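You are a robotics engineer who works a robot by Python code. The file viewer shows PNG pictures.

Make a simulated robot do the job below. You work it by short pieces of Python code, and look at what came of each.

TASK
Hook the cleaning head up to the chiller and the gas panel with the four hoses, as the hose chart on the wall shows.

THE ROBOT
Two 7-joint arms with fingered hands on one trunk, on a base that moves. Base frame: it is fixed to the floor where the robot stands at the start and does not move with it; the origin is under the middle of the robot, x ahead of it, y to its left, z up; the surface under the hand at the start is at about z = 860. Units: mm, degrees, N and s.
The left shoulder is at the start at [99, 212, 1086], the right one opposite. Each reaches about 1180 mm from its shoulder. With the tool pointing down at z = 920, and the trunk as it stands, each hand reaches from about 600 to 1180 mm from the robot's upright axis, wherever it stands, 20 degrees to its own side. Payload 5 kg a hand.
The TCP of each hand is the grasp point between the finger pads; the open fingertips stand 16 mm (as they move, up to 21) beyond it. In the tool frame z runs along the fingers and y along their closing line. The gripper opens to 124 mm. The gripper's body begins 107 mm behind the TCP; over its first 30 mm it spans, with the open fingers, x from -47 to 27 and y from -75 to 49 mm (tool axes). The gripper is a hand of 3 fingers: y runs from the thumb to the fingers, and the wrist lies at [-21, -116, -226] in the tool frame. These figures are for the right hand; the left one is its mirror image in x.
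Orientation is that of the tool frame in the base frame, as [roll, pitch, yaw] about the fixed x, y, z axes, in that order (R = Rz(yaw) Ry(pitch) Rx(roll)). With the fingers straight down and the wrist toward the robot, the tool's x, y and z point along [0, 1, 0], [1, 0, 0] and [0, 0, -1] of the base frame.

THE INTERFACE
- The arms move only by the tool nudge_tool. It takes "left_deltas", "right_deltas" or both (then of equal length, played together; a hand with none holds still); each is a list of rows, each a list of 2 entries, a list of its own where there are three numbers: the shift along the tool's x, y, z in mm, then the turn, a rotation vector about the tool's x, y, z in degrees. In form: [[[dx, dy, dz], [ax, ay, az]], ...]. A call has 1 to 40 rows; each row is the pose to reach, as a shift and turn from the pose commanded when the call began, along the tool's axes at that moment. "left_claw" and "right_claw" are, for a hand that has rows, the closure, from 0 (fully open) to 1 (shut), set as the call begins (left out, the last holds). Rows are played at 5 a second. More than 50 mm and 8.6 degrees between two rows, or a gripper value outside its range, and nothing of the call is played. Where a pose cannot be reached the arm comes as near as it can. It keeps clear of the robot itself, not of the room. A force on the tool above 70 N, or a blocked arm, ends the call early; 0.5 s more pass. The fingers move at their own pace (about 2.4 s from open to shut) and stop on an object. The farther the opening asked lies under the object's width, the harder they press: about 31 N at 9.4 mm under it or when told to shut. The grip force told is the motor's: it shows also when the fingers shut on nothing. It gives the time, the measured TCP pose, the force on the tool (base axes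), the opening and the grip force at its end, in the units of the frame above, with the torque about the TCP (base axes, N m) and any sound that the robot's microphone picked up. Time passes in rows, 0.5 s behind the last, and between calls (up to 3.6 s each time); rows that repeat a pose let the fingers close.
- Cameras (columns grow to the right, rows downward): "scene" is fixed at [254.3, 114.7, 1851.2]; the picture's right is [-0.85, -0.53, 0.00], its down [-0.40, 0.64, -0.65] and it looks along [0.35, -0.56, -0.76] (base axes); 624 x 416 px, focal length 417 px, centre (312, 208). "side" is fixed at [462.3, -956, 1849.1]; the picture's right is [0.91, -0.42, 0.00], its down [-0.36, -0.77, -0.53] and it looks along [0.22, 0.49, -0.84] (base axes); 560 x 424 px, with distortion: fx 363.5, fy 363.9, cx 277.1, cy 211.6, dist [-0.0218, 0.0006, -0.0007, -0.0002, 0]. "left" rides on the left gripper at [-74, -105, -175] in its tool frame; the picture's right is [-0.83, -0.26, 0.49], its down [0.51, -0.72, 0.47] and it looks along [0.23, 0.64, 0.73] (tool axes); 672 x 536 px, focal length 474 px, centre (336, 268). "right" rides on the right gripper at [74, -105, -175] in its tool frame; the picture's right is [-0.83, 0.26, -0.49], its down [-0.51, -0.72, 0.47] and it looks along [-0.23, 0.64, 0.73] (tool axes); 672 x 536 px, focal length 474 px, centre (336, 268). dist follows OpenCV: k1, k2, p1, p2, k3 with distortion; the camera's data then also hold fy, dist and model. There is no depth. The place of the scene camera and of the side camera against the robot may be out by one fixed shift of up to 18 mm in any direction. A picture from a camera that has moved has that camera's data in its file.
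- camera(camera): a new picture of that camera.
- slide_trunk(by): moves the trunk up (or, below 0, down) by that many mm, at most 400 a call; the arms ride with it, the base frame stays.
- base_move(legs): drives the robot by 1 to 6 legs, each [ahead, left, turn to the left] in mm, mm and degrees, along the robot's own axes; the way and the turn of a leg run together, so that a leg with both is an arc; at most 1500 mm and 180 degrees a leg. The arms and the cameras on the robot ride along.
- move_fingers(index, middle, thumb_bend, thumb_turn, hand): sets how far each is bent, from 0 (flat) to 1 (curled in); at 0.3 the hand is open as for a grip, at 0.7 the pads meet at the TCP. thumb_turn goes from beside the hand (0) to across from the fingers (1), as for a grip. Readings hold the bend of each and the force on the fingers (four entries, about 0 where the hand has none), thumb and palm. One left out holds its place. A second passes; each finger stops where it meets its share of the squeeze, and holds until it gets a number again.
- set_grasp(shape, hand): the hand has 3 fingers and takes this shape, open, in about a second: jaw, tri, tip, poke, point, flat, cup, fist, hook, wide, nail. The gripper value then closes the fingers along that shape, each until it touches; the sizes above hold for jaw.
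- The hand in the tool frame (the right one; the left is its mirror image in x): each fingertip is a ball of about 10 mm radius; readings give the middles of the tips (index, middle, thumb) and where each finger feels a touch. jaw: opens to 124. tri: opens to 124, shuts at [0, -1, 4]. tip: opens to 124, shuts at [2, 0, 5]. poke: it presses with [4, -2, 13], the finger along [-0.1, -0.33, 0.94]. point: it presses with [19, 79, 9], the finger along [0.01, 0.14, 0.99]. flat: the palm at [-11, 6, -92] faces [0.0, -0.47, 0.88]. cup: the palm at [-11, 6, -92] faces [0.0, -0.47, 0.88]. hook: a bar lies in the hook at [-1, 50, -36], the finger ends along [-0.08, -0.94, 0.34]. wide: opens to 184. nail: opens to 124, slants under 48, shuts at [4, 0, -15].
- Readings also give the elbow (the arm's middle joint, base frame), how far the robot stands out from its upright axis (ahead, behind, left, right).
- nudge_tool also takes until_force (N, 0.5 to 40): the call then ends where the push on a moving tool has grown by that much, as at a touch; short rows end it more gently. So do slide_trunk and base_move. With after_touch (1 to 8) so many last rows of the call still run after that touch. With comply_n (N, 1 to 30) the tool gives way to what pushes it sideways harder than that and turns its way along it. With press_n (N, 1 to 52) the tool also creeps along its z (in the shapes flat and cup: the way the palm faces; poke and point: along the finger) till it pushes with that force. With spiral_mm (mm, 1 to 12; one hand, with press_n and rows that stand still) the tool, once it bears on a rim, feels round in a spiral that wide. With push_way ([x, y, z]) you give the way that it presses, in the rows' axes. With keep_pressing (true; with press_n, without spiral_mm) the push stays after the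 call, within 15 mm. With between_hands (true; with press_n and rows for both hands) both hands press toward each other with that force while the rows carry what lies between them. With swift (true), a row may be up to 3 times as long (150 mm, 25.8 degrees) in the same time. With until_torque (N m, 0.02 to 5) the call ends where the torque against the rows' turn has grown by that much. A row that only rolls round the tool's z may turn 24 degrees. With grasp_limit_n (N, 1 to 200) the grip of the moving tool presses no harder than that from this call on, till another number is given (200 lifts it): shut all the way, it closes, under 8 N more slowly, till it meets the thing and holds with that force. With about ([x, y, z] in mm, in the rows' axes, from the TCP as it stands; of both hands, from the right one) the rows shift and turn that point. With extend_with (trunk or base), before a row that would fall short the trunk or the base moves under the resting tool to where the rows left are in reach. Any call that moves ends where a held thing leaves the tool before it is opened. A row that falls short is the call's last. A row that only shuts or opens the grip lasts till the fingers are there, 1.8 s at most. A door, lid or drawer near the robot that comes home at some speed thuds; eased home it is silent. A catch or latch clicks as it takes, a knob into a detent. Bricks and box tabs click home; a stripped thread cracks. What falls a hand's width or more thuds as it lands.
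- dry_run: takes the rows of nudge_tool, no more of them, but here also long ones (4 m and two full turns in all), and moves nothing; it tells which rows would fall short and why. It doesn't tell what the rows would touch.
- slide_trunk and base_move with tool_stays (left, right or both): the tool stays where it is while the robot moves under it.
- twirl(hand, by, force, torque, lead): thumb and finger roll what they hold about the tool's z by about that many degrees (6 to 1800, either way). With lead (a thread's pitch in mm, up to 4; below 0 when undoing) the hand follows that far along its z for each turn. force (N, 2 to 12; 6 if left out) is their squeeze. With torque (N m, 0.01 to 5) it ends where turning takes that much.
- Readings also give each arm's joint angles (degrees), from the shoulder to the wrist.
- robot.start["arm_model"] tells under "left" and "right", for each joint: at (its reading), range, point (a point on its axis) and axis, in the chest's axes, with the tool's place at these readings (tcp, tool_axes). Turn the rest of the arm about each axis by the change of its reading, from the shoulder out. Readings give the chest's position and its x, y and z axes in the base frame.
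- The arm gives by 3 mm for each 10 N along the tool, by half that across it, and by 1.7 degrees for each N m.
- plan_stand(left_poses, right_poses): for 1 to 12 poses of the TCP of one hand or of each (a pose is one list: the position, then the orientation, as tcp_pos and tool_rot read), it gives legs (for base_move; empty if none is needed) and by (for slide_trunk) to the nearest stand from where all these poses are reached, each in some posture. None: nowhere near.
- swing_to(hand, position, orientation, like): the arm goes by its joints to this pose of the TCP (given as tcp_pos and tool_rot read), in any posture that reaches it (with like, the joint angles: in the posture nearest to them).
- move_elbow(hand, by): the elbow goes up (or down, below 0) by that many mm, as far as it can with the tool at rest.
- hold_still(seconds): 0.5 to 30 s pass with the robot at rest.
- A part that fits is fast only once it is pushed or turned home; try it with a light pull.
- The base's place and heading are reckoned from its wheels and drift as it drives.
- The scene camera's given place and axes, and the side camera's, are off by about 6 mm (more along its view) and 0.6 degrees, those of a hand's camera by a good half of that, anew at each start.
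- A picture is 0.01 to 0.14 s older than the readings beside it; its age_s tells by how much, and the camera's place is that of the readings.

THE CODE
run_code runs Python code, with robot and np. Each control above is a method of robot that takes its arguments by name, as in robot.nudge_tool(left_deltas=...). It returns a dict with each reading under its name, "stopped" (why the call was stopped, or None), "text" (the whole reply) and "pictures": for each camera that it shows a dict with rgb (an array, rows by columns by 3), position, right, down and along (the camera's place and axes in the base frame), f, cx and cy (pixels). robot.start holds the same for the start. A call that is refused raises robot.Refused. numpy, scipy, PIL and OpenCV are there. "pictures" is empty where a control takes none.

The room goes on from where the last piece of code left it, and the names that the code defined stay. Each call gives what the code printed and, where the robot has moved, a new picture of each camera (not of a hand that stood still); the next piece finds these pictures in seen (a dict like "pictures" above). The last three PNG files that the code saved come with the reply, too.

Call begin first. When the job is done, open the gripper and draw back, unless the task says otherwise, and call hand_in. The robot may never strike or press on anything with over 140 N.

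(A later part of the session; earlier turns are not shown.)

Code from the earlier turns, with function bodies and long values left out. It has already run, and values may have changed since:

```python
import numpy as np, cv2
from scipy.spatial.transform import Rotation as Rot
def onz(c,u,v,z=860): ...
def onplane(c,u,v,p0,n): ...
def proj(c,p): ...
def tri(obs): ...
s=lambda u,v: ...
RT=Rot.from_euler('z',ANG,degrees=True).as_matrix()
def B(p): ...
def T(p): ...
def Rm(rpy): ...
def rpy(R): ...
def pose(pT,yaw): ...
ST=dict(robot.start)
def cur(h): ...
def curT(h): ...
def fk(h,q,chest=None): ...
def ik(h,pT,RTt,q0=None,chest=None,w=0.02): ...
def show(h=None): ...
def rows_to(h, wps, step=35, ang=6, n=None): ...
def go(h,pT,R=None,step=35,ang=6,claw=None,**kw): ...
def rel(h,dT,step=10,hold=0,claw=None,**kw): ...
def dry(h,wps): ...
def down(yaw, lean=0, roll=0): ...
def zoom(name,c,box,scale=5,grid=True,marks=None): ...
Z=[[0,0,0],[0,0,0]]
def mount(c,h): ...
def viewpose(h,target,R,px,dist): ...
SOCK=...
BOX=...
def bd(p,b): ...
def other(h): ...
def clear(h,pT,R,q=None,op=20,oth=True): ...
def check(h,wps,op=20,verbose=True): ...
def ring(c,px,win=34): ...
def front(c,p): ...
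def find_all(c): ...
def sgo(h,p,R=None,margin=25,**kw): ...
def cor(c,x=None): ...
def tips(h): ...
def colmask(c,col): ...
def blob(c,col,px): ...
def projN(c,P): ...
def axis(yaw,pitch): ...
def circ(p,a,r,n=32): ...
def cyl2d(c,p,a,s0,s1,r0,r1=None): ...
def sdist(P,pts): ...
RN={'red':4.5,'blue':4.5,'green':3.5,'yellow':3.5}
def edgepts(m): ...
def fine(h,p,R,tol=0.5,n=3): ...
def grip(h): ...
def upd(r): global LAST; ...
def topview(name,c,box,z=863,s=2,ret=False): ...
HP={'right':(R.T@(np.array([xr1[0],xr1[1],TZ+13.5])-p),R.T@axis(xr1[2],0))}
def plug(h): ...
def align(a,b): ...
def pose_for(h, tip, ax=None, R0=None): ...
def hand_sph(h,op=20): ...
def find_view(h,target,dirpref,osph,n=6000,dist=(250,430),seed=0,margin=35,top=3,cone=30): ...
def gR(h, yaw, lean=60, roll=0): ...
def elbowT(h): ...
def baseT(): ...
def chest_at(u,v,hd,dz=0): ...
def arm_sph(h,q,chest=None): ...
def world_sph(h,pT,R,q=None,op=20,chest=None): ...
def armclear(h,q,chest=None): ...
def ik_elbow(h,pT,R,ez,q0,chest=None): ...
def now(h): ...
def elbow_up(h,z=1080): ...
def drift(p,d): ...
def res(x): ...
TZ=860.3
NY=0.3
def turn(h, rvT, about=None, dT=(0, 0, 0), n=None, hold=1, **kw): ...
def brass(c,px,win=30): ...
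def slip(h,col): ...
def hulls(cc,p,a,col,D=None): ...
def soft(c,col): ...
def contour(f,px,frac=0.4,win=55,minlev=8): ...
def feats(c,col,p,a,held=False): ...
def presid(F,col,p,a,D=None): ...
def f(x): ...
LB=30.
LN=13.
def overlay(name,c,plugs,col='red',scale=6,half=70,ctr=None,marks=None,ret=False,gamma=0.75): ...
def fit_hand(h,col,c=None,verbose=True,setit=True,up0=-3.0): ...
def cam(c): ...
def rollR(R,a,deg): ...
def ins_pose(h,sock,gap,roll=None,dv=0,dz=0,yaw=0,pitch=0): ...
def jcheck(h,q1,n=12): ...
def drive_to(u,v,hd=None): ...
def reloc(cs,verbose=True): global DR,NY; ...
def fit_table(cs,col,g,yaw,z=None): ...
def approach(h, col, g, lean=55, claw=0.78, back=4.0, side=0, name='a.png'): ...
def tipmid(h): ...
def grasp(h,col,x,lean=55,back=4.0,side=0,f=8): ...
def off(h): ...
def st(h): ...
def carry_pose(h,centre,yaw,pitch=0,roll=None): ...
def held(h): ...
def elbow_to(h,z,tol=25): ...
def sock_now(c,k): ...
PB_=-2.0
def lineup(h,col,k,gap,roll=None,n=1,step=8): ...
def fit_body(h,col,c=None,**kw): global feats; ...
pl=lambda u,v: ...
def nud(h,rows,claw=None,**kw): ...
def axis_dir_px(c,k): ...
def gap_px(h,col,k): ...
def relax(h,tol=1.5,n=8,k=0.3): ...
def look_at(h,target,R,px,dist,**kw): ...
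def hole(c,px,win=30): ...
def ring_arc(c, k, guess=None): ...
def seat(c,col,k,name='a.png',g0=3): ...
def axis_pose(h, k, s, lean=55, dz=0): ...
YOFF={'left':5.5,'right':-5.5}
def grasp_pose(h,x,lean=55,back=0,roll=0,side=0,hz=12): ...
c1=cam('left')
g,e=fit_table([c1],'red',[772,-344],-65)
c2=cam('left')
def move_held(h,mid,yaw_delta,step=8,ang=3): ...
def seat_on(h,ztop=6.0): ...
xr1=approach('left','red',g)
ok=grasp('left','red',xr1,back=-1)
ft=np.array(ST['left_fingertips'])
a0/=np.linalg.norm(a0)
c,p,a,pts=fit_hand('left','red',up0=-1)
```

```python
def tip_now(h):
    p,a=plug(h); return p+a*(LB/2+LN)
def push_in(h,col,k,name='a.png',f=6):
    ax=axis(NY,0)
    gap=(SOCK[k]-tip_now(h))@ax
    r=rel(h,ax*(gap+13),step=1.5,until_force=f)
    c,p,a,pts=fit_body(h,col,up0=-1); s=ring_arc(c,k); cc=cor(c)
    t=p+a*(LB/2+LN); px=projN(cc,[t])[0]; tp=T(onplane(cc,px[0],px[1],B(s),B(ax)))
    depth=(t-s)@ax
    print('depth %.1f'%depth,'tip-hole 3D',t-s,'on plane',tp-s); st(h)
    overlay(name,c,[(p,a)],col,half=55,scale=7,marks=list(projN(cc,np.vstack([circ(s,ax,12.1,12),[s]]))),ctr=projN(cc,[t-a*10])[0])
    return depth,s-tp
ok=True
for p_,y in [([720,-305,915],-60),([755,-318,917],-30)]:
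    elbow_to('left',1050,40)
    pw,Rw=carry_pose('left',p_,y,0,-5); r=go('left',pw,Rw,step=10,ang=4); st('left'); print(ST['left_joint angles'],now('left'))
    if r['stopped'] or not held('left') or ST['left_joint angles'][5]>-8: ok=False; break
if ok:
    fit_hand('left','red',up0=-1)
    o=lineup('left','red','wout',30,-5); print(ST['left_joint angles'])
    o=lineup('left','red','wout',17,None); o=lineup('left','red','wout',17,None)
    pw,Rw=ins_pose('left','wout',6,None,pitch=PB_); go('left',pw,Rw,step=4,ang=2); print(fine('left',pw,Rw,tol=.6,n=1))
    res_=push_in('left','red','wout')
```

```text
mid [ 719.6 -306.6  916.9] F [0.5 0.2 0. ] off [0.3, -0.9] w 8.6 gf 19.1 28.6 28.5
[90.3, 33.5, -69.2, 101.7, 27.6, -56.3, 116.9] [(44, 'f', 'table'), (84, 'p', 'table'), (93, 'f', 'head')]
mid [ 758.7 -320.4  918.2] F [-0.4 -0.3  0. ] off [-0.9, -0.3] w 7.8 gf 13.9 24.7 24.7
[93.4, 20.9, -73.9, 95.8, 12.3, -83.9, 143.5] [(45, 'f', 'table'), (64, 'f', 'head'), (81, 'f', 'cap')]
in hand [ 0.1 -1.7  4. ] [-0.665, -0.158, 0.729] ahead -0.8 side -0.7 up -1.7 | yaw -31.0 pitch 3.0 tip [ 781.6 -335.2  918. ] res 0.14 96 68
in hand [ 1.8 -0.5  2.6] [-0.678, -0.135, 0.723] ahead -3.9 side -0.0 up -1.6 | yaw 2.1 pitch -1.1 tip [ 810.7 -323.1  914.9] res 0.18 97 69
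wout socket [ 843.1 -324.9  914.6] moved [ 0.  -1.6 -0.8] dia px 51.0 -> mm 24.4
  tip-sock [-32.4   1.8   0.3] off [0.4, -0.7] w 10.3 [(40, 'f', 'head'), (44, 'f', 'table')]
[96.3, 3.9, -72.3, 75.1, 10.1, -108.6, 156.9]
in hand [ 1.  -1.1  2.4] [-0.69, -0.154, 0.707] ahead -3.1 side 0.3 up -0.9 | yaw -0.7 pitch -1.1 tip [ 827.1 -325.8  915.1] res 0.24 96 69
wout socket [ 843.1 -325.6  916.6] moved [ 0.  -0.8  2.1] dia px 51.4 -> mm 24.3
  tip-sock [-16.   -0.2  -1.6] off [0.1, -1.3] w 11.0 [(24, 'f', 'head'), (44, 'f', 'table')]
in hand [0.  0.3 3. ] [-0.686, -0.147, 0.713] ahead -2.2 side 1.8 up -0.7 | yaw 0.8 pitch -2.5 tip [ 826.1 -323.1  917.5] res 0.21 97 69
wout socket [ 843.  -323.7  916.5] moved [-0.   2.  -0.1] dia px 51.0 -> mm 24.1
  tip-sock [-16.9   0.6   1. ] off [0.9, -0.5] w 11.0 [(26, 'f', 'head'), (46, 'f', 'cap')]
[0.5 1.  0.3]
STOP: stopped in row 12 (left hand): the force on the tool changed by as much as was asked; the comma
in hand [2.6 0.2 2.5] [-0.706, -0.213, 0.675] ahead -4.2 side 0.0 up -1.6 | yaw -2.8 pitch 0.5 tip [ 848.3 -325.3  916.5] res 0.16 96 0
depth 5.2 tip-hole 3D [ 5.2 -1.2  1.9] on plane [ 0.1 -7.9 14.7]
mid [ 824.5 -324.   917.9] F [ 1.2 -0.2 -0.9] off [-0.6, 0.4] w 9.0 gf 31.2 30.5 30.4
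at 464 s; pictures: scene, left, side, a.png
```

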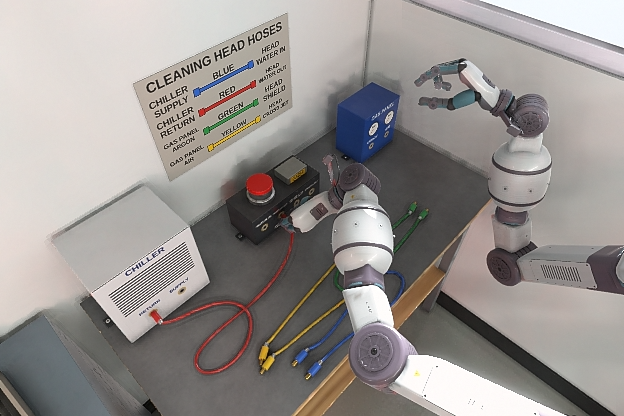

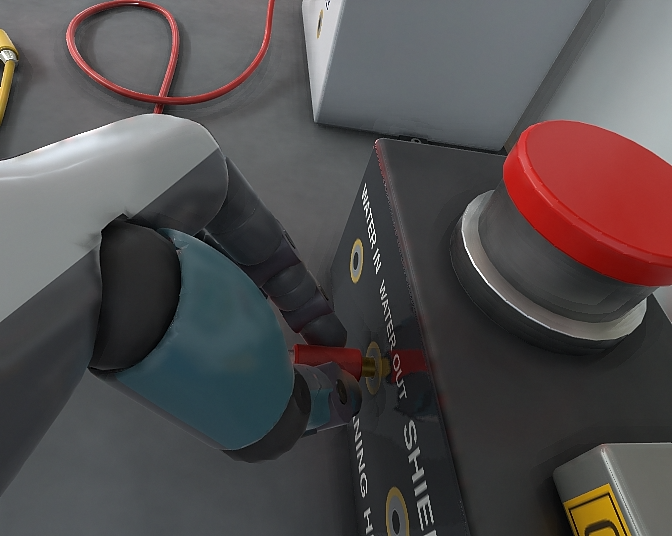

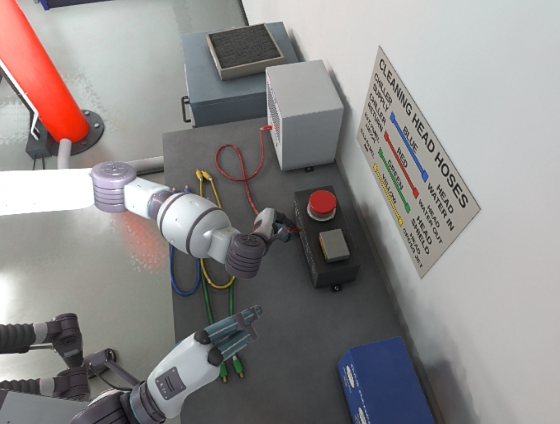

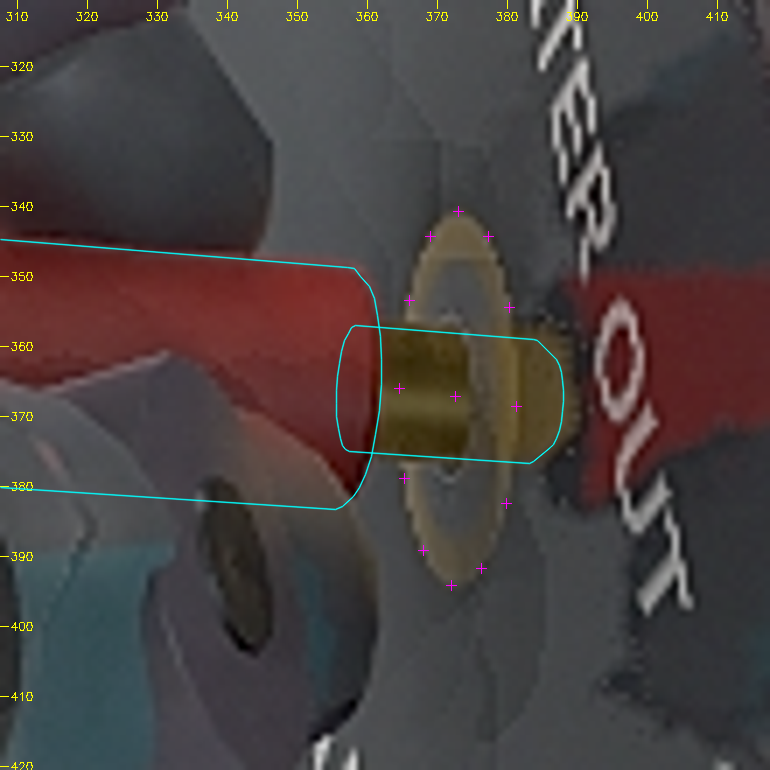

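```python
def snapped(r): return 'snap' in r['text'].lower() or 'click' in r['text'].lower()
def to_detent(h,fmax=14):
    ax=axis(NY,0)
    for i in range(10):
        F=T(ST[h+'_contact_force'])
        if F@ax<-fmax: break
        r=rel(h,ax*2+np.array([0,F[1],F[2]])*0.15,step=1,hold=0)
        if snapped(r): return True
    st(h); return False
def push_home(h,col,k,gap,name='a.png'):
    ax=axis(NY,0)
    relax(h,2,5); m=tipmid(h); o=off(h) or [0,0]
    nud(h,[Z]*4,claw=0.82,grasp_limit_n=31)
    m2=tipmid(h); tgt=m+ax*((SOCK[k]-m)@ax-gap-36.5)+[0,0,np.mean(o)*1.5]
    rel(h,tgt-m2,step=3,hold=1)
    nud(h,[Z]*6,claw=1.0,grasp_limit_n=31); st(h); relax(h,2.5,3)
    sn=False
    for i in range(14):
        F=T(ST[h+'_contact_force'])
        r=rel(h,ax*2.5+np.array([0,F[1],F[2]])*0.15,step=1.3,hold=0); st(h)
        F=T(ST[h+'_contact_force']); o=off(h)
        if snapped(r): sn=True
        if (sn and F@ax<-22) or F@ax<-45 or o is None or max(np.abs(o))>6: break
    relax(h,2,7)
    c=cam(h); seat(c,col,k,name,g0=1); print('snapped',sn); return sn
def pull_release(h,col,k,name='b.png'):
    ax=axis(NY,0)
    for i in range(6):
        rel(h,-ax*1.2,step=1.2,hold=0)
        if T(ST[h+'_contact_force'])@ax>6: break
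    st(h); c=cam(h); x=seat(c,col,k,name,g0=0.5)
    relax(h,2,3); nud(h,[Z]*5,claw=0.78)
    rel(h,[-10,0,45],step=8); return x
to_detent('left')
c=cam('left'); x=seat(c,'red','wout','c.png')
if x[0]<6:
    sn=push_home('left','red','wout',x[0])
    if sn: pull_release('left','red','wout')
```

```text
mid [ 829.9 -324.5  917.5] F [-14.4   0.8   1. ] off [-2.4, -0.5] w 8.4 gf 31.1 30.6 29.7
wout gap 3.9 tilt 0.7 res 1.25 [ 843.1 -326.1  916.1]
relaxed [-0.4 -0.8  1.3]
mid [ 801.3 -325.1  916. ] F [-1.9  1.1  0.7] off [-1.1, -2.2] w 0.0 gf 30.9 22.0 21.7
relaxed [-1.9  1.1  0.7]
mid [ 801.8 -324.   915.9] F [-7.   0.5  1. ] off [-1.3, -1.2] w 0.0 gf 31.3 24.3 23.7
mid [ 802.  -323.6  915.5] F [-11.3   0.4   2. ] off [-1.0, -0.8] w 0.0 gf 30.5 27.1 24.2
mid [ 802.2 -323.9  916. ] F [-14.6   0.7   3.5] off [-2.5, -2.0] w 0.0 gf 23.1 29.8 23.7
mid [ 803.5 -324.4  916.7] F [-18.1   2.3   1.3] off [-2.2, -2.0] w 0.0 gf 5.5 15.7 5.4
mid [ 804.  -323.5  917. ] F [-21.1   1.    1.1] off [-2.0, -2.2] w 0.0 gf 4.7 16.4 6.1
  >> heard: snap
mid [ 807.7 -323.7  918.7] F [-19.5   1.6   2.3] off [-3.2, -2.2] w 0.0 gf 4.6 16.5 5.9
mid [ 808.2 -323.7  919. ] F [-24.4   0.    2.1] off [-1.8, -2.8] w 0.0 gf 5.4 18.7 6.8
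relaxed [-0.1  0.3  0.4]
wout gap 0.3 tilt 1.5 res 0.25 [ 843.1 -325.5  916.5]
snapped True
mid [ 806.8 -324.9  918.7] F [6.1 1.2 1.1] off [-4.5, -3.0] w 0.0 gf 5.5 7.3 4.6
wout gap 0.3 tilt 0.9 res 0.24 [ 843.1 -325.6  917.4]
relaxed [0.9 0.7 0.6]
at 493 s; pictures: scene, left, side, c.png, a.png, b.png
```

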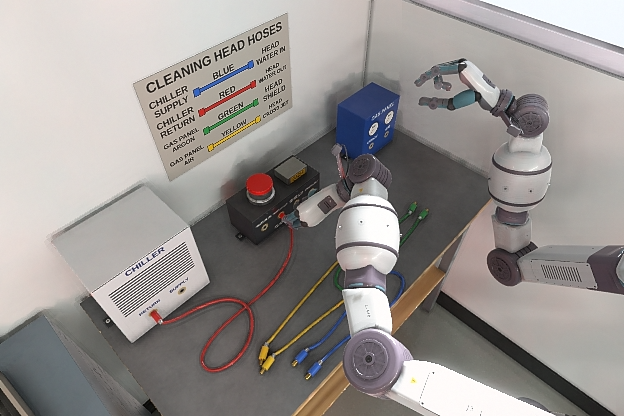

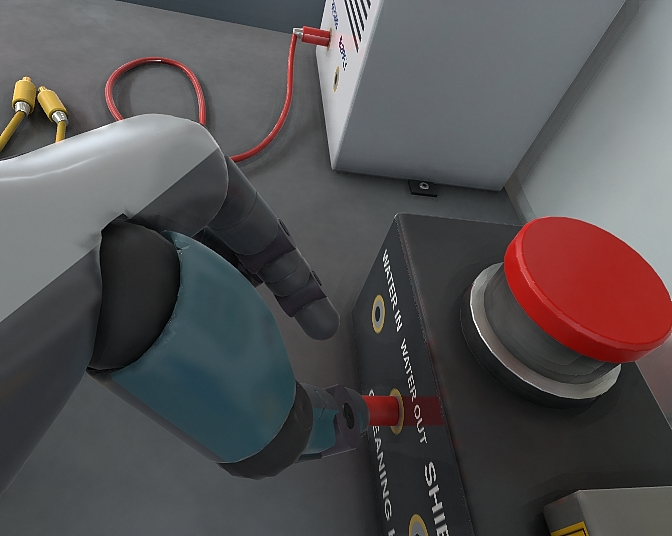

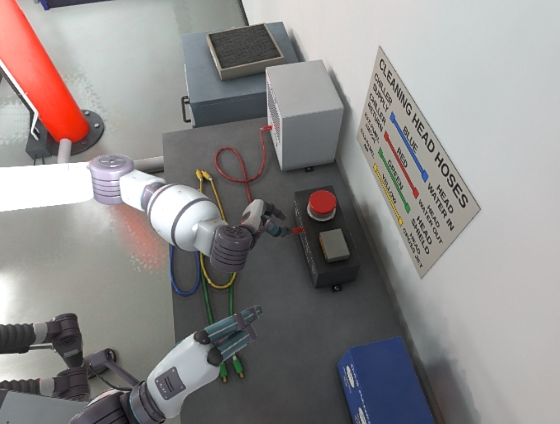

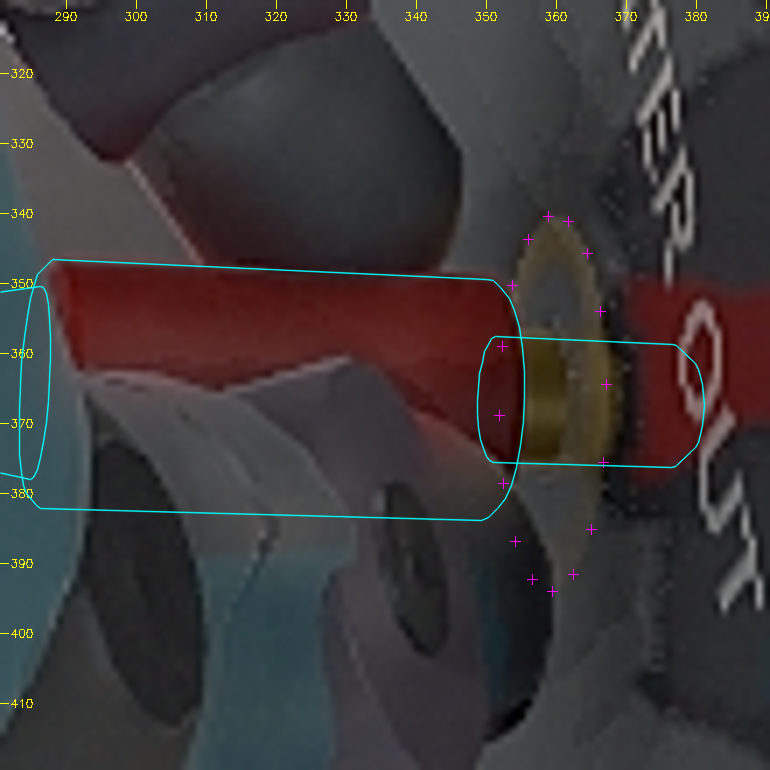

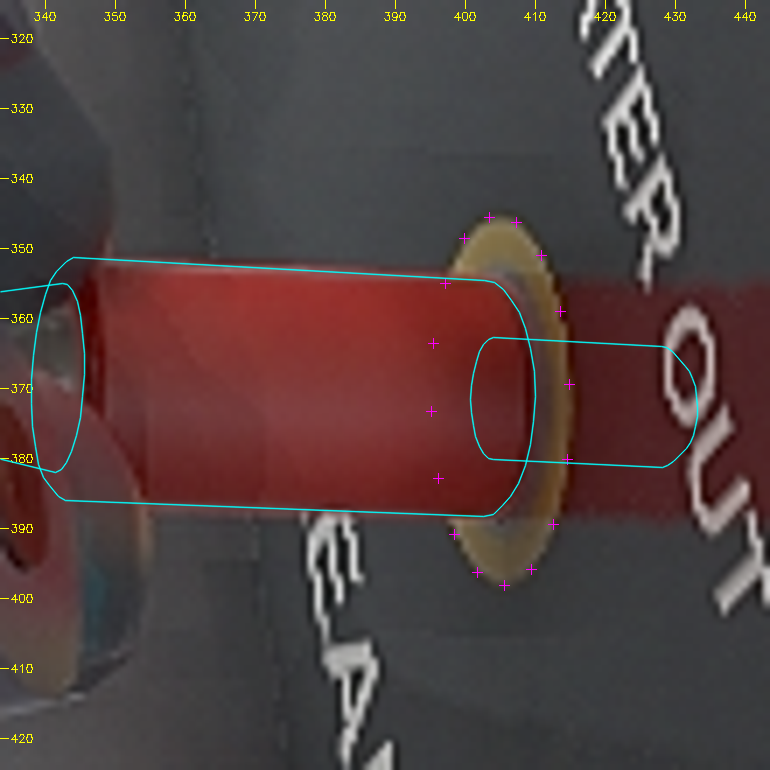

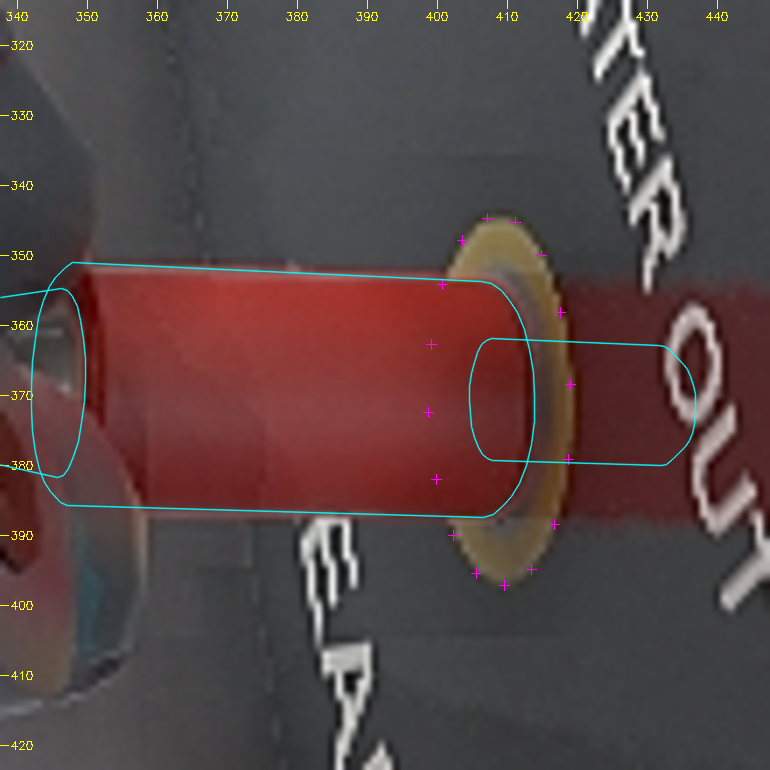

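```python
sgo('left',[720,-400,1010],gR('left',-45,40),margin=15); show()
q0=np.array(ST['left_joint angles'])
def evalp(h,nm,p,R,ch,ezs=(1000,1150),q0=None,oth=None):
    q0=np.array(ST[h+'_joint angles']) if q0 is None else q0
    for ez in ezs:
        q,e,el=ik_elbow(h,p,R,ez,q0,ch); sp=world_sph(h,p,R,q,16,ch)
        env=min((round(bd(c,b)-r),n,k) for c,r,n in sp for k,b in BOX.items() if n!='f')
        oo=min((round(np.linalg.norm(c-c2)-r-r2),n,n2) for c,r,n in sp for c2,r2,n2 in oth) if oth else None
        print(' ',nm,ez,'e%.1f'%e,np.round(q),np.round(el),env,oo)
u0,v0,h0=baseT()
for b in [(u0,v0,h0),(-130,-520,h0),(-130,-500,-5)]:
    ch=chest_at(*b); print('base',np.round(b))
    pr,Rr_,_=fk('right',ST['right_joint angles'],ch); oth=world_sph('right',T(pr),RT.T@Rr_,ST['right_joint angles'],28,ch)
    print('  right arm to wall',min(round(bd(c,BOX['rwall'])-r) for c,r,n in oth))
    evalp('left','green2',[561,-648,874],gR('left',-85,55),ch,oth=oth)
    evalp('left','shield',[826,-388,918],gR('left',8,52),ch,oth=oth,ezs=(1050,))
    for ro in(-30,-50): evalp('left','argon%d'%ro,[830,-745,918],rollR(gR('left',8,52),[1,0,0],ro),ch,oth=oth,ezs=(1100,))
```

```text
left T [ 719.9 -400.4 1008.2] rpyT [179.8  39.9 134.9] F [0.6 0.  1.2] w 26.5 gf 0.1 q [100.9  19.7 -71.7 101.2  26.4 -82.7 119.5] elb [ 299.     2.  1064.2]
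right T [ 657.3 -654.3 1260.6] rpyT [114.6 -18.3 113.4] F [0.6 0.  0.4] w 28.0 gf 0.1 q [ 60.5  15.9  25.8 129.9  39.8 -66.1   8. ] elb [ 281.6 -719.2  827.7]
base [-129. -448.   13.]
  right arm to wall 107
  green2 1000 e0.0 [ 94.  15. -90. 105.  17. -43. 123.] [ 295.  -39. 1000.] (35, 'p', 'table') (97, 'cam', 'fore')
  green2 1150 e0.0 [ 115.   11. -112.  105.    7.  -38.  157.] [ 349.  -58. 1150.] (35, 'p', 'table') (97, 'cam', 'fore')
  shield 1050 e0.0 [ 100.   -6.  -80.   61.    7. -102.  161.] [ 356. -201. 1050.] (49, 'p', 'head') (160, 'w', 'f')
  argon-30 1100 e96.3 [ 98. -23. -72.  51.  20. -84. 172.] [ 343. -345. 1061.] (53, 'p', 'gas') (75, 'fore', 'fore')
  argon-50 1100 e74.7 [ 94. -23. -60.  50.  23. -76. 172.] [ 334. -344. 1035.] (53, 'p', 'gas') (87, 'w', 'f')
base [-130. -520.   13.]
  right arm to wall 35
  green2 1000 e0.0 [ 93.  23. -87. 109.  20. -40. 118.] [ 261.  -52. 1000.] (35, 'p', 'table') (166, 'cam', 'fore')
  green2 1150 e0.0 [ 114.   20. -112.  109.    5.  -34.  154.] [ 319.  -65. 1150.] (35, 'p', 'table') (166, 'cam', 'fore')
  shield 1050 e0.0 [ 100.    2.  -80.   68.    8. -101.  161.] [ 347. -209. 1050.] (49, 'p', 'head') (203, 'w', 'f')
  argon-30 1100 e50.2 [ 98. -23. -69.  49.  17. -87. 172.] [ 342. -416. 1060.] (53, 'p', 'gas') (91, 'fore', 'f')
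  argon-50 1100 e31.4 [ 91. -23. -53.  51.  15. -81. 172.] [ 327. -415. 1021.] (53, 'p', 'gas') (65, 'w', 'f')
base [-130 -500   -5]
  right arm to wall -99
  green2 1000 e0.0 [ 86.  41. -80. 118.  13. -45. 125.] [ 316.  -34. 1000.] (35, 'p', 'table') (321, 'cam', 'fore')
  green2 1150 e0.0 [ 114.   39. -112.  118.    1.  -42.  158.] [ 380.  -53. 1150.] (35, 'p', 'table') (321, 'cam', 'fore')
  shield 1050 e0.0 [  99.   25.  -78.   82.   12. -109.  166.] [ 404. -163. 1050.] (49, 'p', 'head') (386, 'w', 'f')
  argon-30 1100 e0.3 [ 93. -14. -50.  50.  -1. -97. 172.] [ 376. -472. 1023.] (53, 'p', 'gas') (147, 'w', 'f')
  argon-50 1100 e0.5 [ 85. -13. -35.  62.  -2. -91. 172.] [ 351. -455.  963.] (53, 'p', 'gas') (183, 'w', 'f')
at 496 s; pictures: scene, left, side
```

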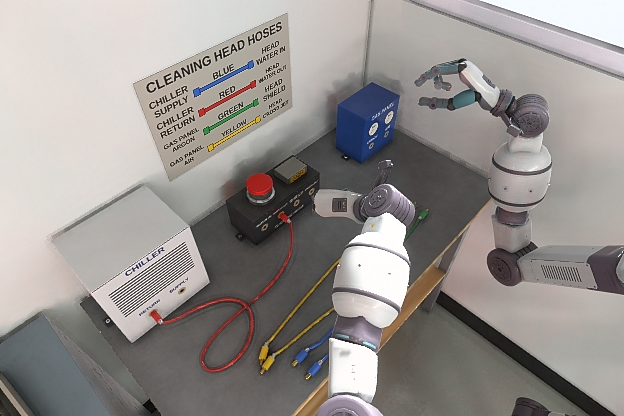

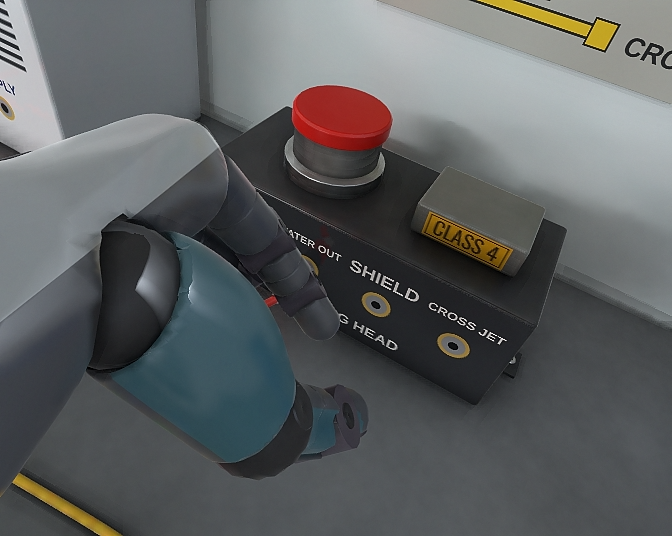

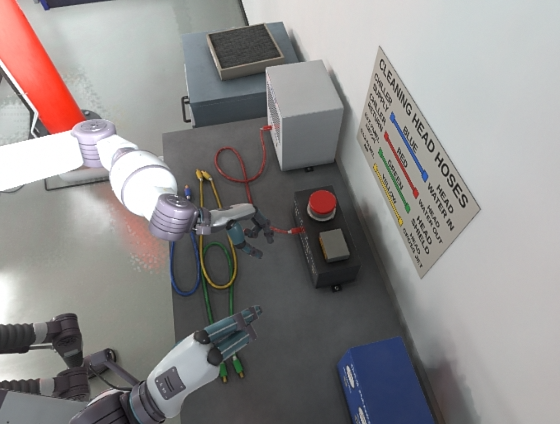

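```python
sgo('left',[590,-520,980],gR('left',-80,30),margin=15); elbow_to('left',1080); upd(robot.hold_still(seconds=.5)); c1=cam('left')
topview('a.png',c1,(500,700,-740,-500),863.3,4.5); print(ST['left_joint angles'],now('left'))
for g in([602,-653],[561,-651]): print(fit_table([c1],'green',g,-88))
```

```text
[102.7, 19.4, -76.6, 111.1, 40.9, -73.4, 97.2] [(105, 'f', 'table'), (124, 'cam', 'other-cam'), (158, 'cam', 'other-p')]
(array([ 600.6, -648.1,  -76.2]), 0.26)
(array([ 562.2, -650.4,  -86. ]), 0.19)
at 499 s; pictures: scene, left, side, a.png
```

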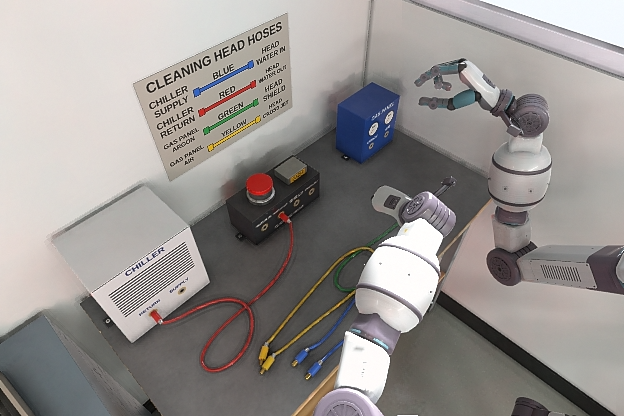

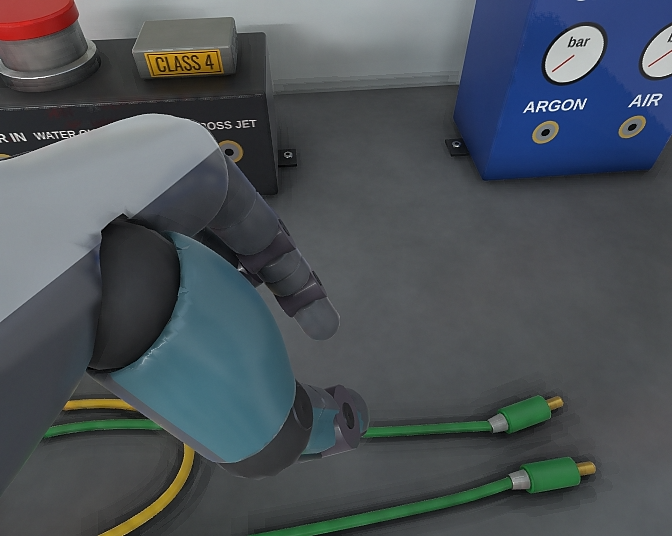

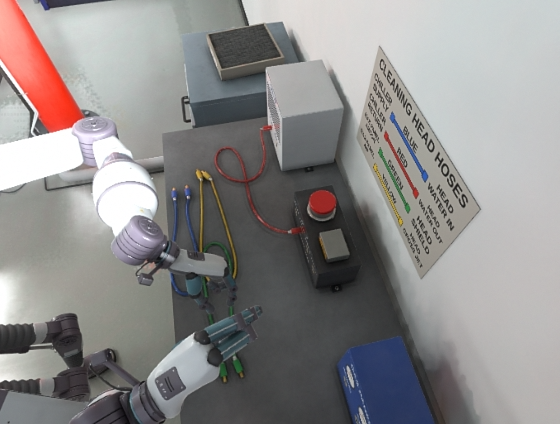

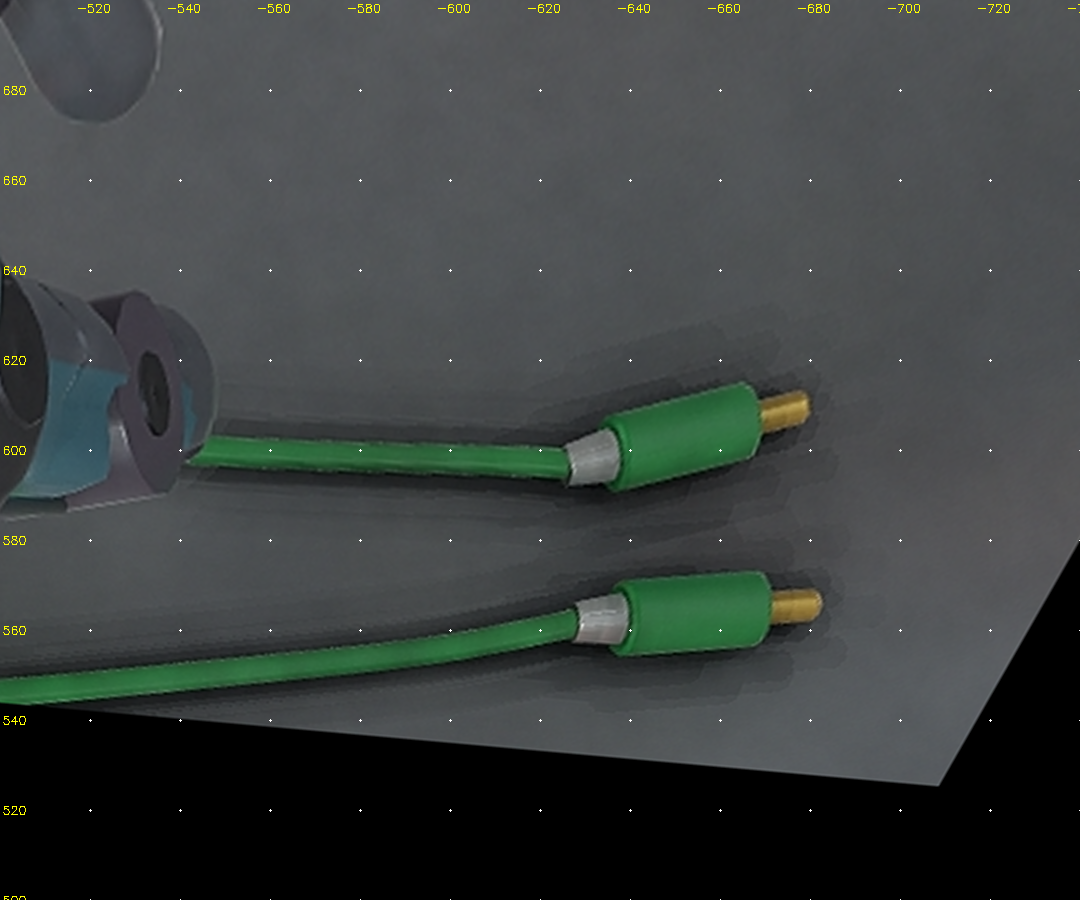

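```python
def hose_near(c,col,guess,yaw,half=14,span=(18,55),z=None):
    # straight-line fit of a hose on the table, from the stretch ahead of 'guess'
    cc=cor(c); bo,br=soft(c,col); bo=cv2.GaussianBlur(bo,(0,0),.7); a=axis(yaw,0); n=np.cross([0,0,1],a); z=z or TZ+3.3; S_,O_=[],[]
    for s in np.arange(span[0],span[1],2.):
        t=np.arange(-half,half,.25); P=projN(cc,np.r_[guess[:2],z]+a*s+np.outer(t,n)).astype(np.float32)
        v=cv2.remap(bo,P[None,:,0],P[None,:,1],cv2.INTER_LINEAR)[0]; m=v>max(10,.4*v.max())
        if 3.5<m.sum()*.25<11 and np.ptp(t[m])<11: S_.append(s); O_.append(t[m].mean())
    if len(S_)<5: print('hose not found'); return None
    k=np.polyfit(S_,O_,1); print('hose offset %.1f angle %.1f n %d'%(k[1],np.degrees(k[0]),len(S_))); return np.r_[guess[:2],z]+n*k[1]
nud('left',[Z]*4,claw=0.82,grasp_limit_n=10)
xg1=approach('left','green',np.array([600.6,-648.1,-76.2]),claw=0.82)
print(ST['left_width'])
ok=grasp('left','green',xg1,back=0,side=1.0)
if ok:
    rel('left',[0,0,13],step=3); st('left')
    move_held('left',[555.3,-590,tipmid('left')[2]],-100-xg1[2]); st('left'); print(ST['left_joint angles'],now('left'))
    c=cam('left'); zoom('b.png',c,(280,300,460,440),5,marks=list(projN(cor(c),[[555.3+0.16*d,-590-d,TZ+3] for d in(0,20,35)])))
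```

```text
plug [ 600.1 -647.   -75.8] 0.4 [(25, 'f', 'table'), (60, 'p', 'table'), (83, 'w', 'table')]
22.0
STOP: stopped in row 10 (left hand): the force on the tool changed by as much as was asked; the comma
down [ 620.3 -640.3  872.5] [ 579.7 -654.1  873.8] [None, None, [10.1, -37.0, -15.1]] [(1, 'f', 'table'), (35, 'p', 'table'), (62, 'w', 'table')]
w 10.6 gf 3.4 touch [[-0.6, 8.3, 6.1], None, [1.9, -9.2, 7.3]] ff [3.1, 0.0, 0.1, 0.0, 3.4, 0.1] tips [[-3.4, 14.1, 4.5], [13.1, -4.7, -64.9], [-0.6, -17.1, 3.3]]
ahead -1.3271764185613153 mid z 874.2144988299891
mid [ 599.2 -648.2  886.4] F [-0.1  1.  -0.7] off [-3.3, -3.2] w 10.5 gf 3.2 2.9 2.9
mid [ 554.2 -590.9  886.3] F [ 0.4 -0.8 -0.1] off [-3.8, -3.9] w 11.0 gf 3.2 2.7 2.6
[110.6, 21.6, -104.4, 105.9, 24.5, -24.7, 128.3] [(14, 'f', 'table'), (48, 'p', 'table'), (73, 'w', 'table')]
at 517 s; pictures: scene, left, side, a.png, b.png
```

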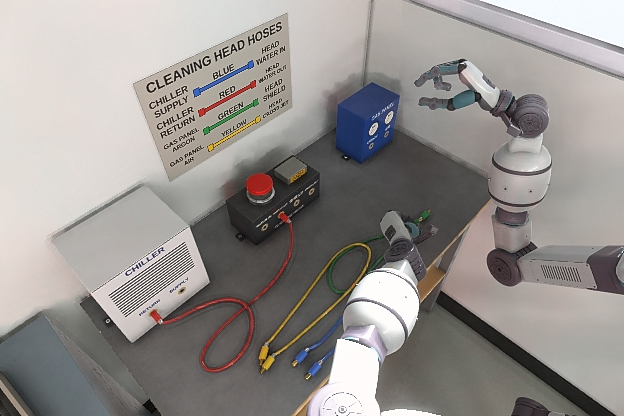

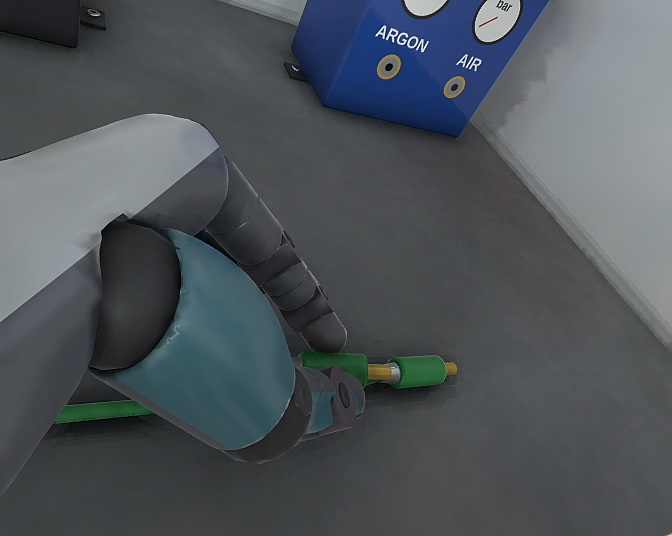

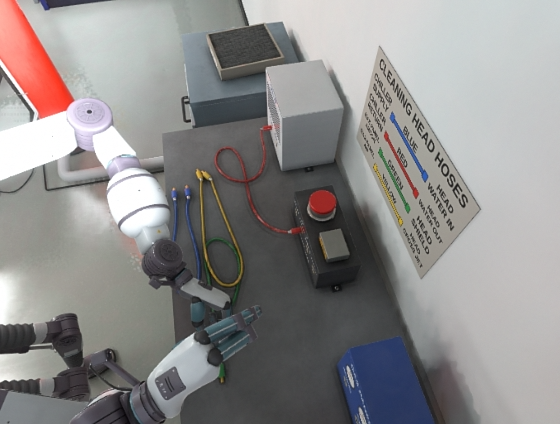

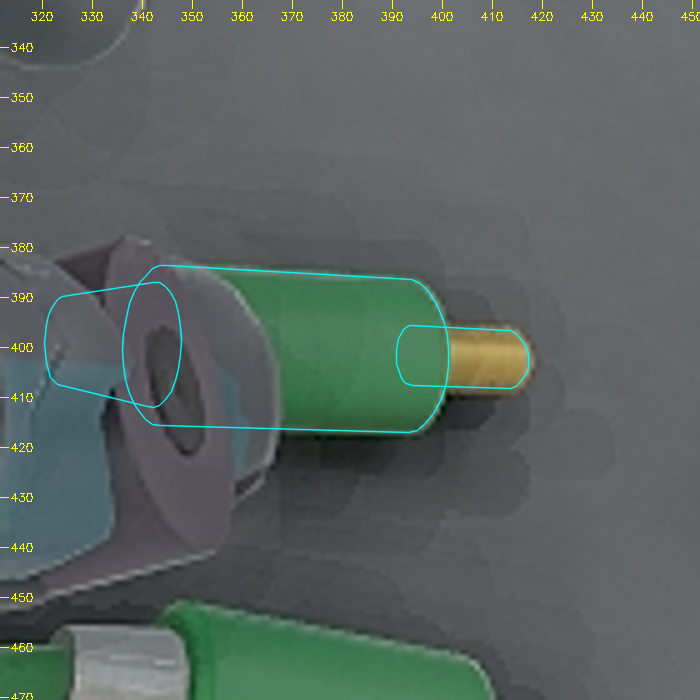

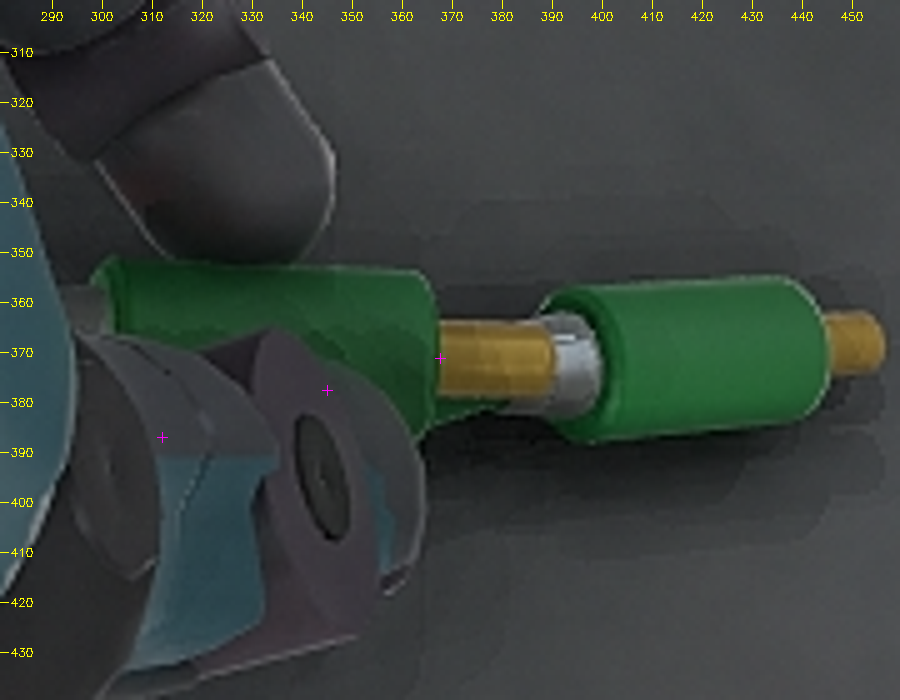

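```python
cc=cor(c)
for px,z in (((60,414),863.3),((100,411),863.3),((140,408),863.3),((370,377.5),866.5),((381,374.5),868.3),((420,371),868.3)): print(T(onz(cc,*px,z)))
print(fit_table([c],'green',[556,-650],-90)); print(tipmid('left'))
```

```text
[ 555.3 -484.6  863.3]
[ 554.8 -497.9  863.3]
[ 554.2 -512.2  863.3]
[ 555.5 -622.4  866.5]
[ 555.6 -628.4  868.3]
[ 555.4 -654.6  868.3]
(array([ 555.7, -651.5,  -91.1]), 0.33)
[ 554.2 -590.9  886.3]
at 517 s; pictures: none, as the robot has not moved
```

```python
move_held('left',[554.4,-590,tipmid('left')[2]],-6)
seat_on('left')
move_held('left',[610,-600,910],25); st('left'); print(ST['left_joint angles'])
def init_hp(h,ahead=0):
    ft=np.array(ST[h+'_fingertips']); a0=np.array([-0.57 if h=='left' else 0.57,-0.10,0.82]); a0/=np.linalg.norm(a0)
    HP[h]=((ft[0]+ft[2])/2+ahead*a0,a0)
init_hp('left')
c,p,a,pts=fit_hand('left','green',up0=-1)
overlay('a.png',c,[(p,a)],'green',half=60,scale=7)
```

```text
mid [ 554.7 -588.6  880.7] F [ 0.4 -1.9  2.2] off [-1.8, -3.8] w 10.5 gf 7.7 5.6 4.2
mid [ 554.6 -588.8  878.3] F [-0.4 -2.4  3.9] off [-3.6, -2.8] w 8.6 gf 3.4 3.4 3.5
mid [ 554.9 -588.7  878.2] F [ 1.  -1.5  6.9] off [-3.7, -3.3] w 8.5 gf 2.7 4.6 3.7
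mid [ 553.9 -589.2  874.4] F [ 1.4 -0.9  4. ] off [-0.7, -0.1] w 8.0 gf 3.0 4.9 3.1
mid [ 554.5 -590.1  883.1] F [-0.6  0.2  0. ] off [-1.6, -1.9] w 8.3 gf 13.3 12.5 12.6
[[-1.7, -1.7], [-0.9, -1.1], [-1.6, -1.9]]
mid [ 608.9 -597.5  912. ] F [-0.1  0.3 -0.6] off [-1.1, -0.6] w 8.4 gf 14.1 13.0 13.1
[105.7, 17.7, -96.1, 105.8, 18.2, -46.7, 137.9]
in hand [-2.9 -1.9  8.3] [-0.727, -0.18, 0.662] ahead 4.1 side -0.6 up -2.0 | yaw -85.7 pitch 12.4 tip [ 610.6 -629.3  916.9] res 0.24 95 64
at 530 s; pictures: scene, left, side, a.png
```

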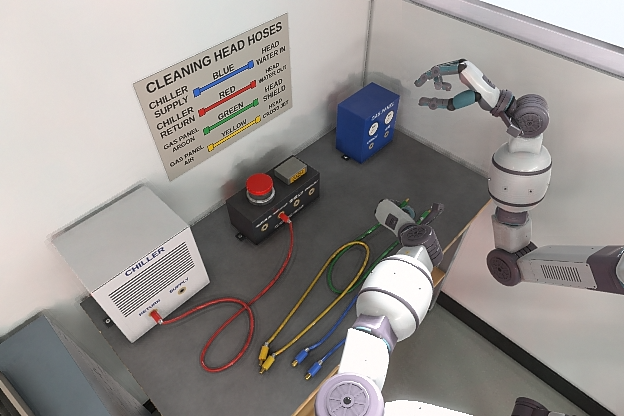

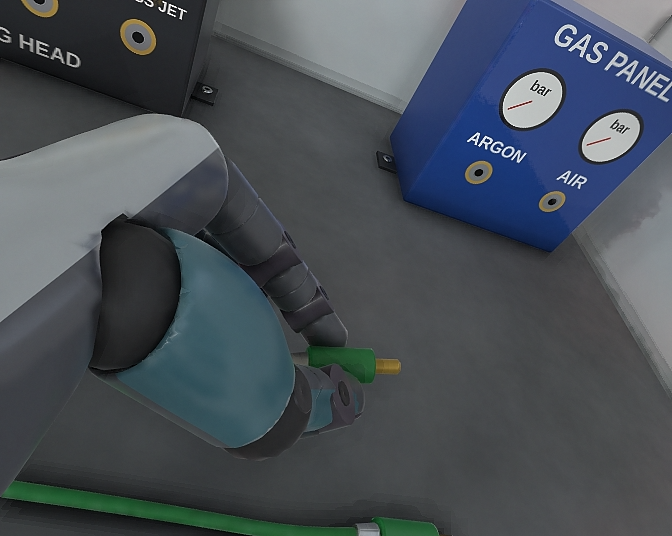

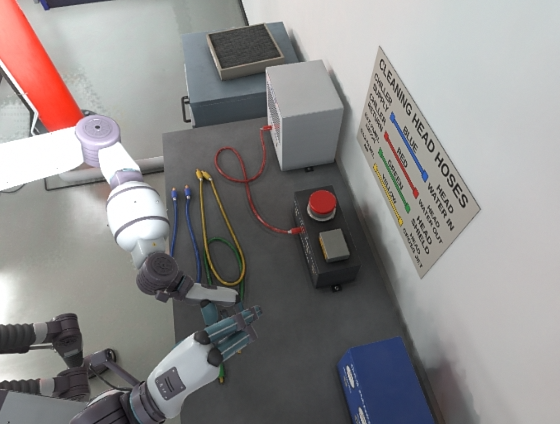

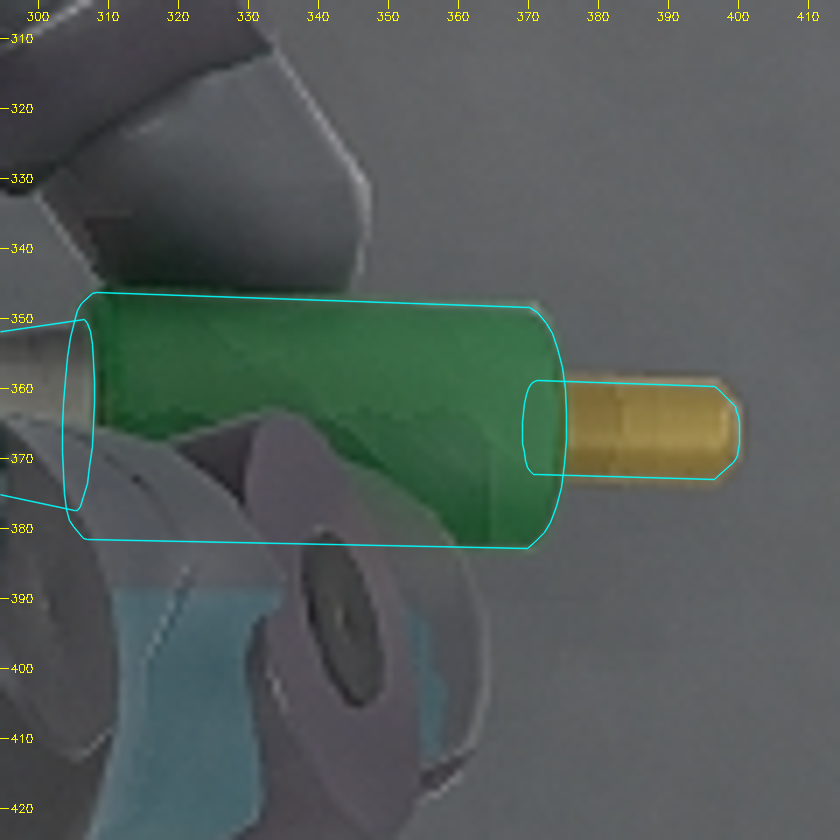

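```python
RN['green']=RN['yellow']=3.8
def carry(h,col,path,ez=1050,jsign=True):
    for p_,y,ro in path:
        if ez: elbow_to(h,ez,45)
        pw,Rw=carry_pose(h,p_,y,0,ro)
        if check(h,[(pw,Rw)],op=12,verbose=False)<8: check(h,[(pw,Rw)],op=12); return False
        r=go(h,pw,Rw,step=12,ang=4); st(h); print('   ',ST[h+'_joint angles'],now(h)[:2])
        if r['stopped'] or not held(h) or np.linalg.norm(curT(h)[0]-pw)>6: return False
        o=off(h)
        if o is None or abs(np.mean(o))>3: return False
    return True
def insert(h,col,k,roll=None):
    fit_hand(h,col,up0=-1)
    for gap,ro in((30,roll),(17,None),(17,None)):
        o=lineup(h,col,k,gap,ro)
        if o is None: return None
    print(ST[h+'_joint angles'])
    pw,Rw=ins_pose(h,k,6,None,pitch=PB_); go(h,pw,Rw,step=4,ang=2); print(fine(h,pw,Rw,tol=.6,n=1))
    return push_in(h,col,k)
ok=carry('left','green',[([680,-560,915],-55,-5),([735,-470,917],-25,-5),([765,-400,917],-10,-5)])
if ok: res_=insert('left','green','shield',-5)
```

```text
mid [ 680.8 -557.   916.7] F [ 1.  -0.3 -0.1] off [-1.2, -1.2] w 8.2 gf 13.8 13.2 13.4
    [109.6, 7.8, -93.6, 96.9, 29.6, -78.7, 144.8] [(44, 'f', 'table'), (98, 'p', 'table')]
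mid [ 731.7 -467.5  918.7] F [ 0.9 -0.4  0.3] off [-1.4, -2.1] w 7.7 gf 14.2 13.1 13.5
    [100.8, 3.5, -81.5, 86.8, 21.1, -101.2, 151.9] [(47, 'f', 'table'), (94, 'f', 'head')]
mid [ 760.4 -400.6  919. ] F [ 0.3 -0.3 -0.7] off [-0.7, -1.7] w 7.7 gf 14.3 13.1 13.5
    [100.8, 2.9, -79.3, 79.8, 19.8, -106.8, 157.2] [(47, 'f', 'table'), (69, 'f', 'head')]
in hand [-4.3 -1.8  8.3] [-0.753, -0.158, 0.638] ahead 4.0 side 0.2 up -1.3 | yaw -8.6 pitch 2.3 tip [ 792.1 -405.3  919. ] res 0.17 97 64
in hand [-0.5 -1.4  8.5] [-0.742, -0.15, 0.653] ahead 1.4 side 0.7 up -4.0 | yaw 1.0 pitch -3.2 tip [ 814.6 -387.1  913.1] res 0.17 93 65
shield socket [ 843.3 -389.4  915.7] moved [ 0.  -2.3  0.3] dia px 52.1 -> mm 24.5
  tip-sock [-28.8   2.4  -2.6] off [-0.9, -1.8] w 7.7 [(41, 'f', 'head'), (47, 'f', 'table')]
in hand [-3.7 -1.   7. ] [-0.755, -0.171, 0.634] ahead 2.7 side 1.4 up -0.9 | yaw -1.0 pitch -0.8 tip [ 825.  -390.5  917.2] res 0.14 96 65
shield socket [ 843.3 -389.3  918.1] moved [-0.   0.1  2.3] dia px 51.5 -> mm 24.3
  tip-sock [-18.3  -1.1  -0.8] off [-0.4, -1.9] w 8.5 [(33, 'f', 'head'), (45, 'f', 'head2')]
in hand [-4.4 -2.   7.7] [-0.763, -0.175, 0.623] ahead 3.8 side 0.5 up -0.9 | yaw 0.2 pitch -0.9 tip [ 827.6 -389.6  918.3] res 0.11 95 65
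ring not found
  tip-sock [-15.7  -0.2   0.2] off [-1.0, -1.8] w 8.4 [(31, 'f', 'head'), (43, 'f', 'head2')]
[106.5, -3.2, -83.0, 64.5, 29.9, -106.8, 161.1]
[-0.1  0.9 -1.1]
STOP: stopped in row 12 (left hand): the force on the tool changed by as much as was asked; the comma
in hand [ 0.3 -2.6  5.1] [-0.689, -0.048, 0.723] ahead 0.0 side -1.5 up -1.4 | yaw 7.1 pitch -9.6 tip [ 844.5 -389.2  914.8] res 0.40 71 0
depth 1.1 tip-hole 3D [ 1.1  0.1 -0.8] on plane [ 0.  -1.8  3.2]
mid [ 817.1 -390.9  920.8] F [ 1.2 -0.6  1.6] off [-2.0, -2.6] w 6.9 gf 28.0 25.6 25.3
at 545 s; pictures: scene, left, side, a.png
```

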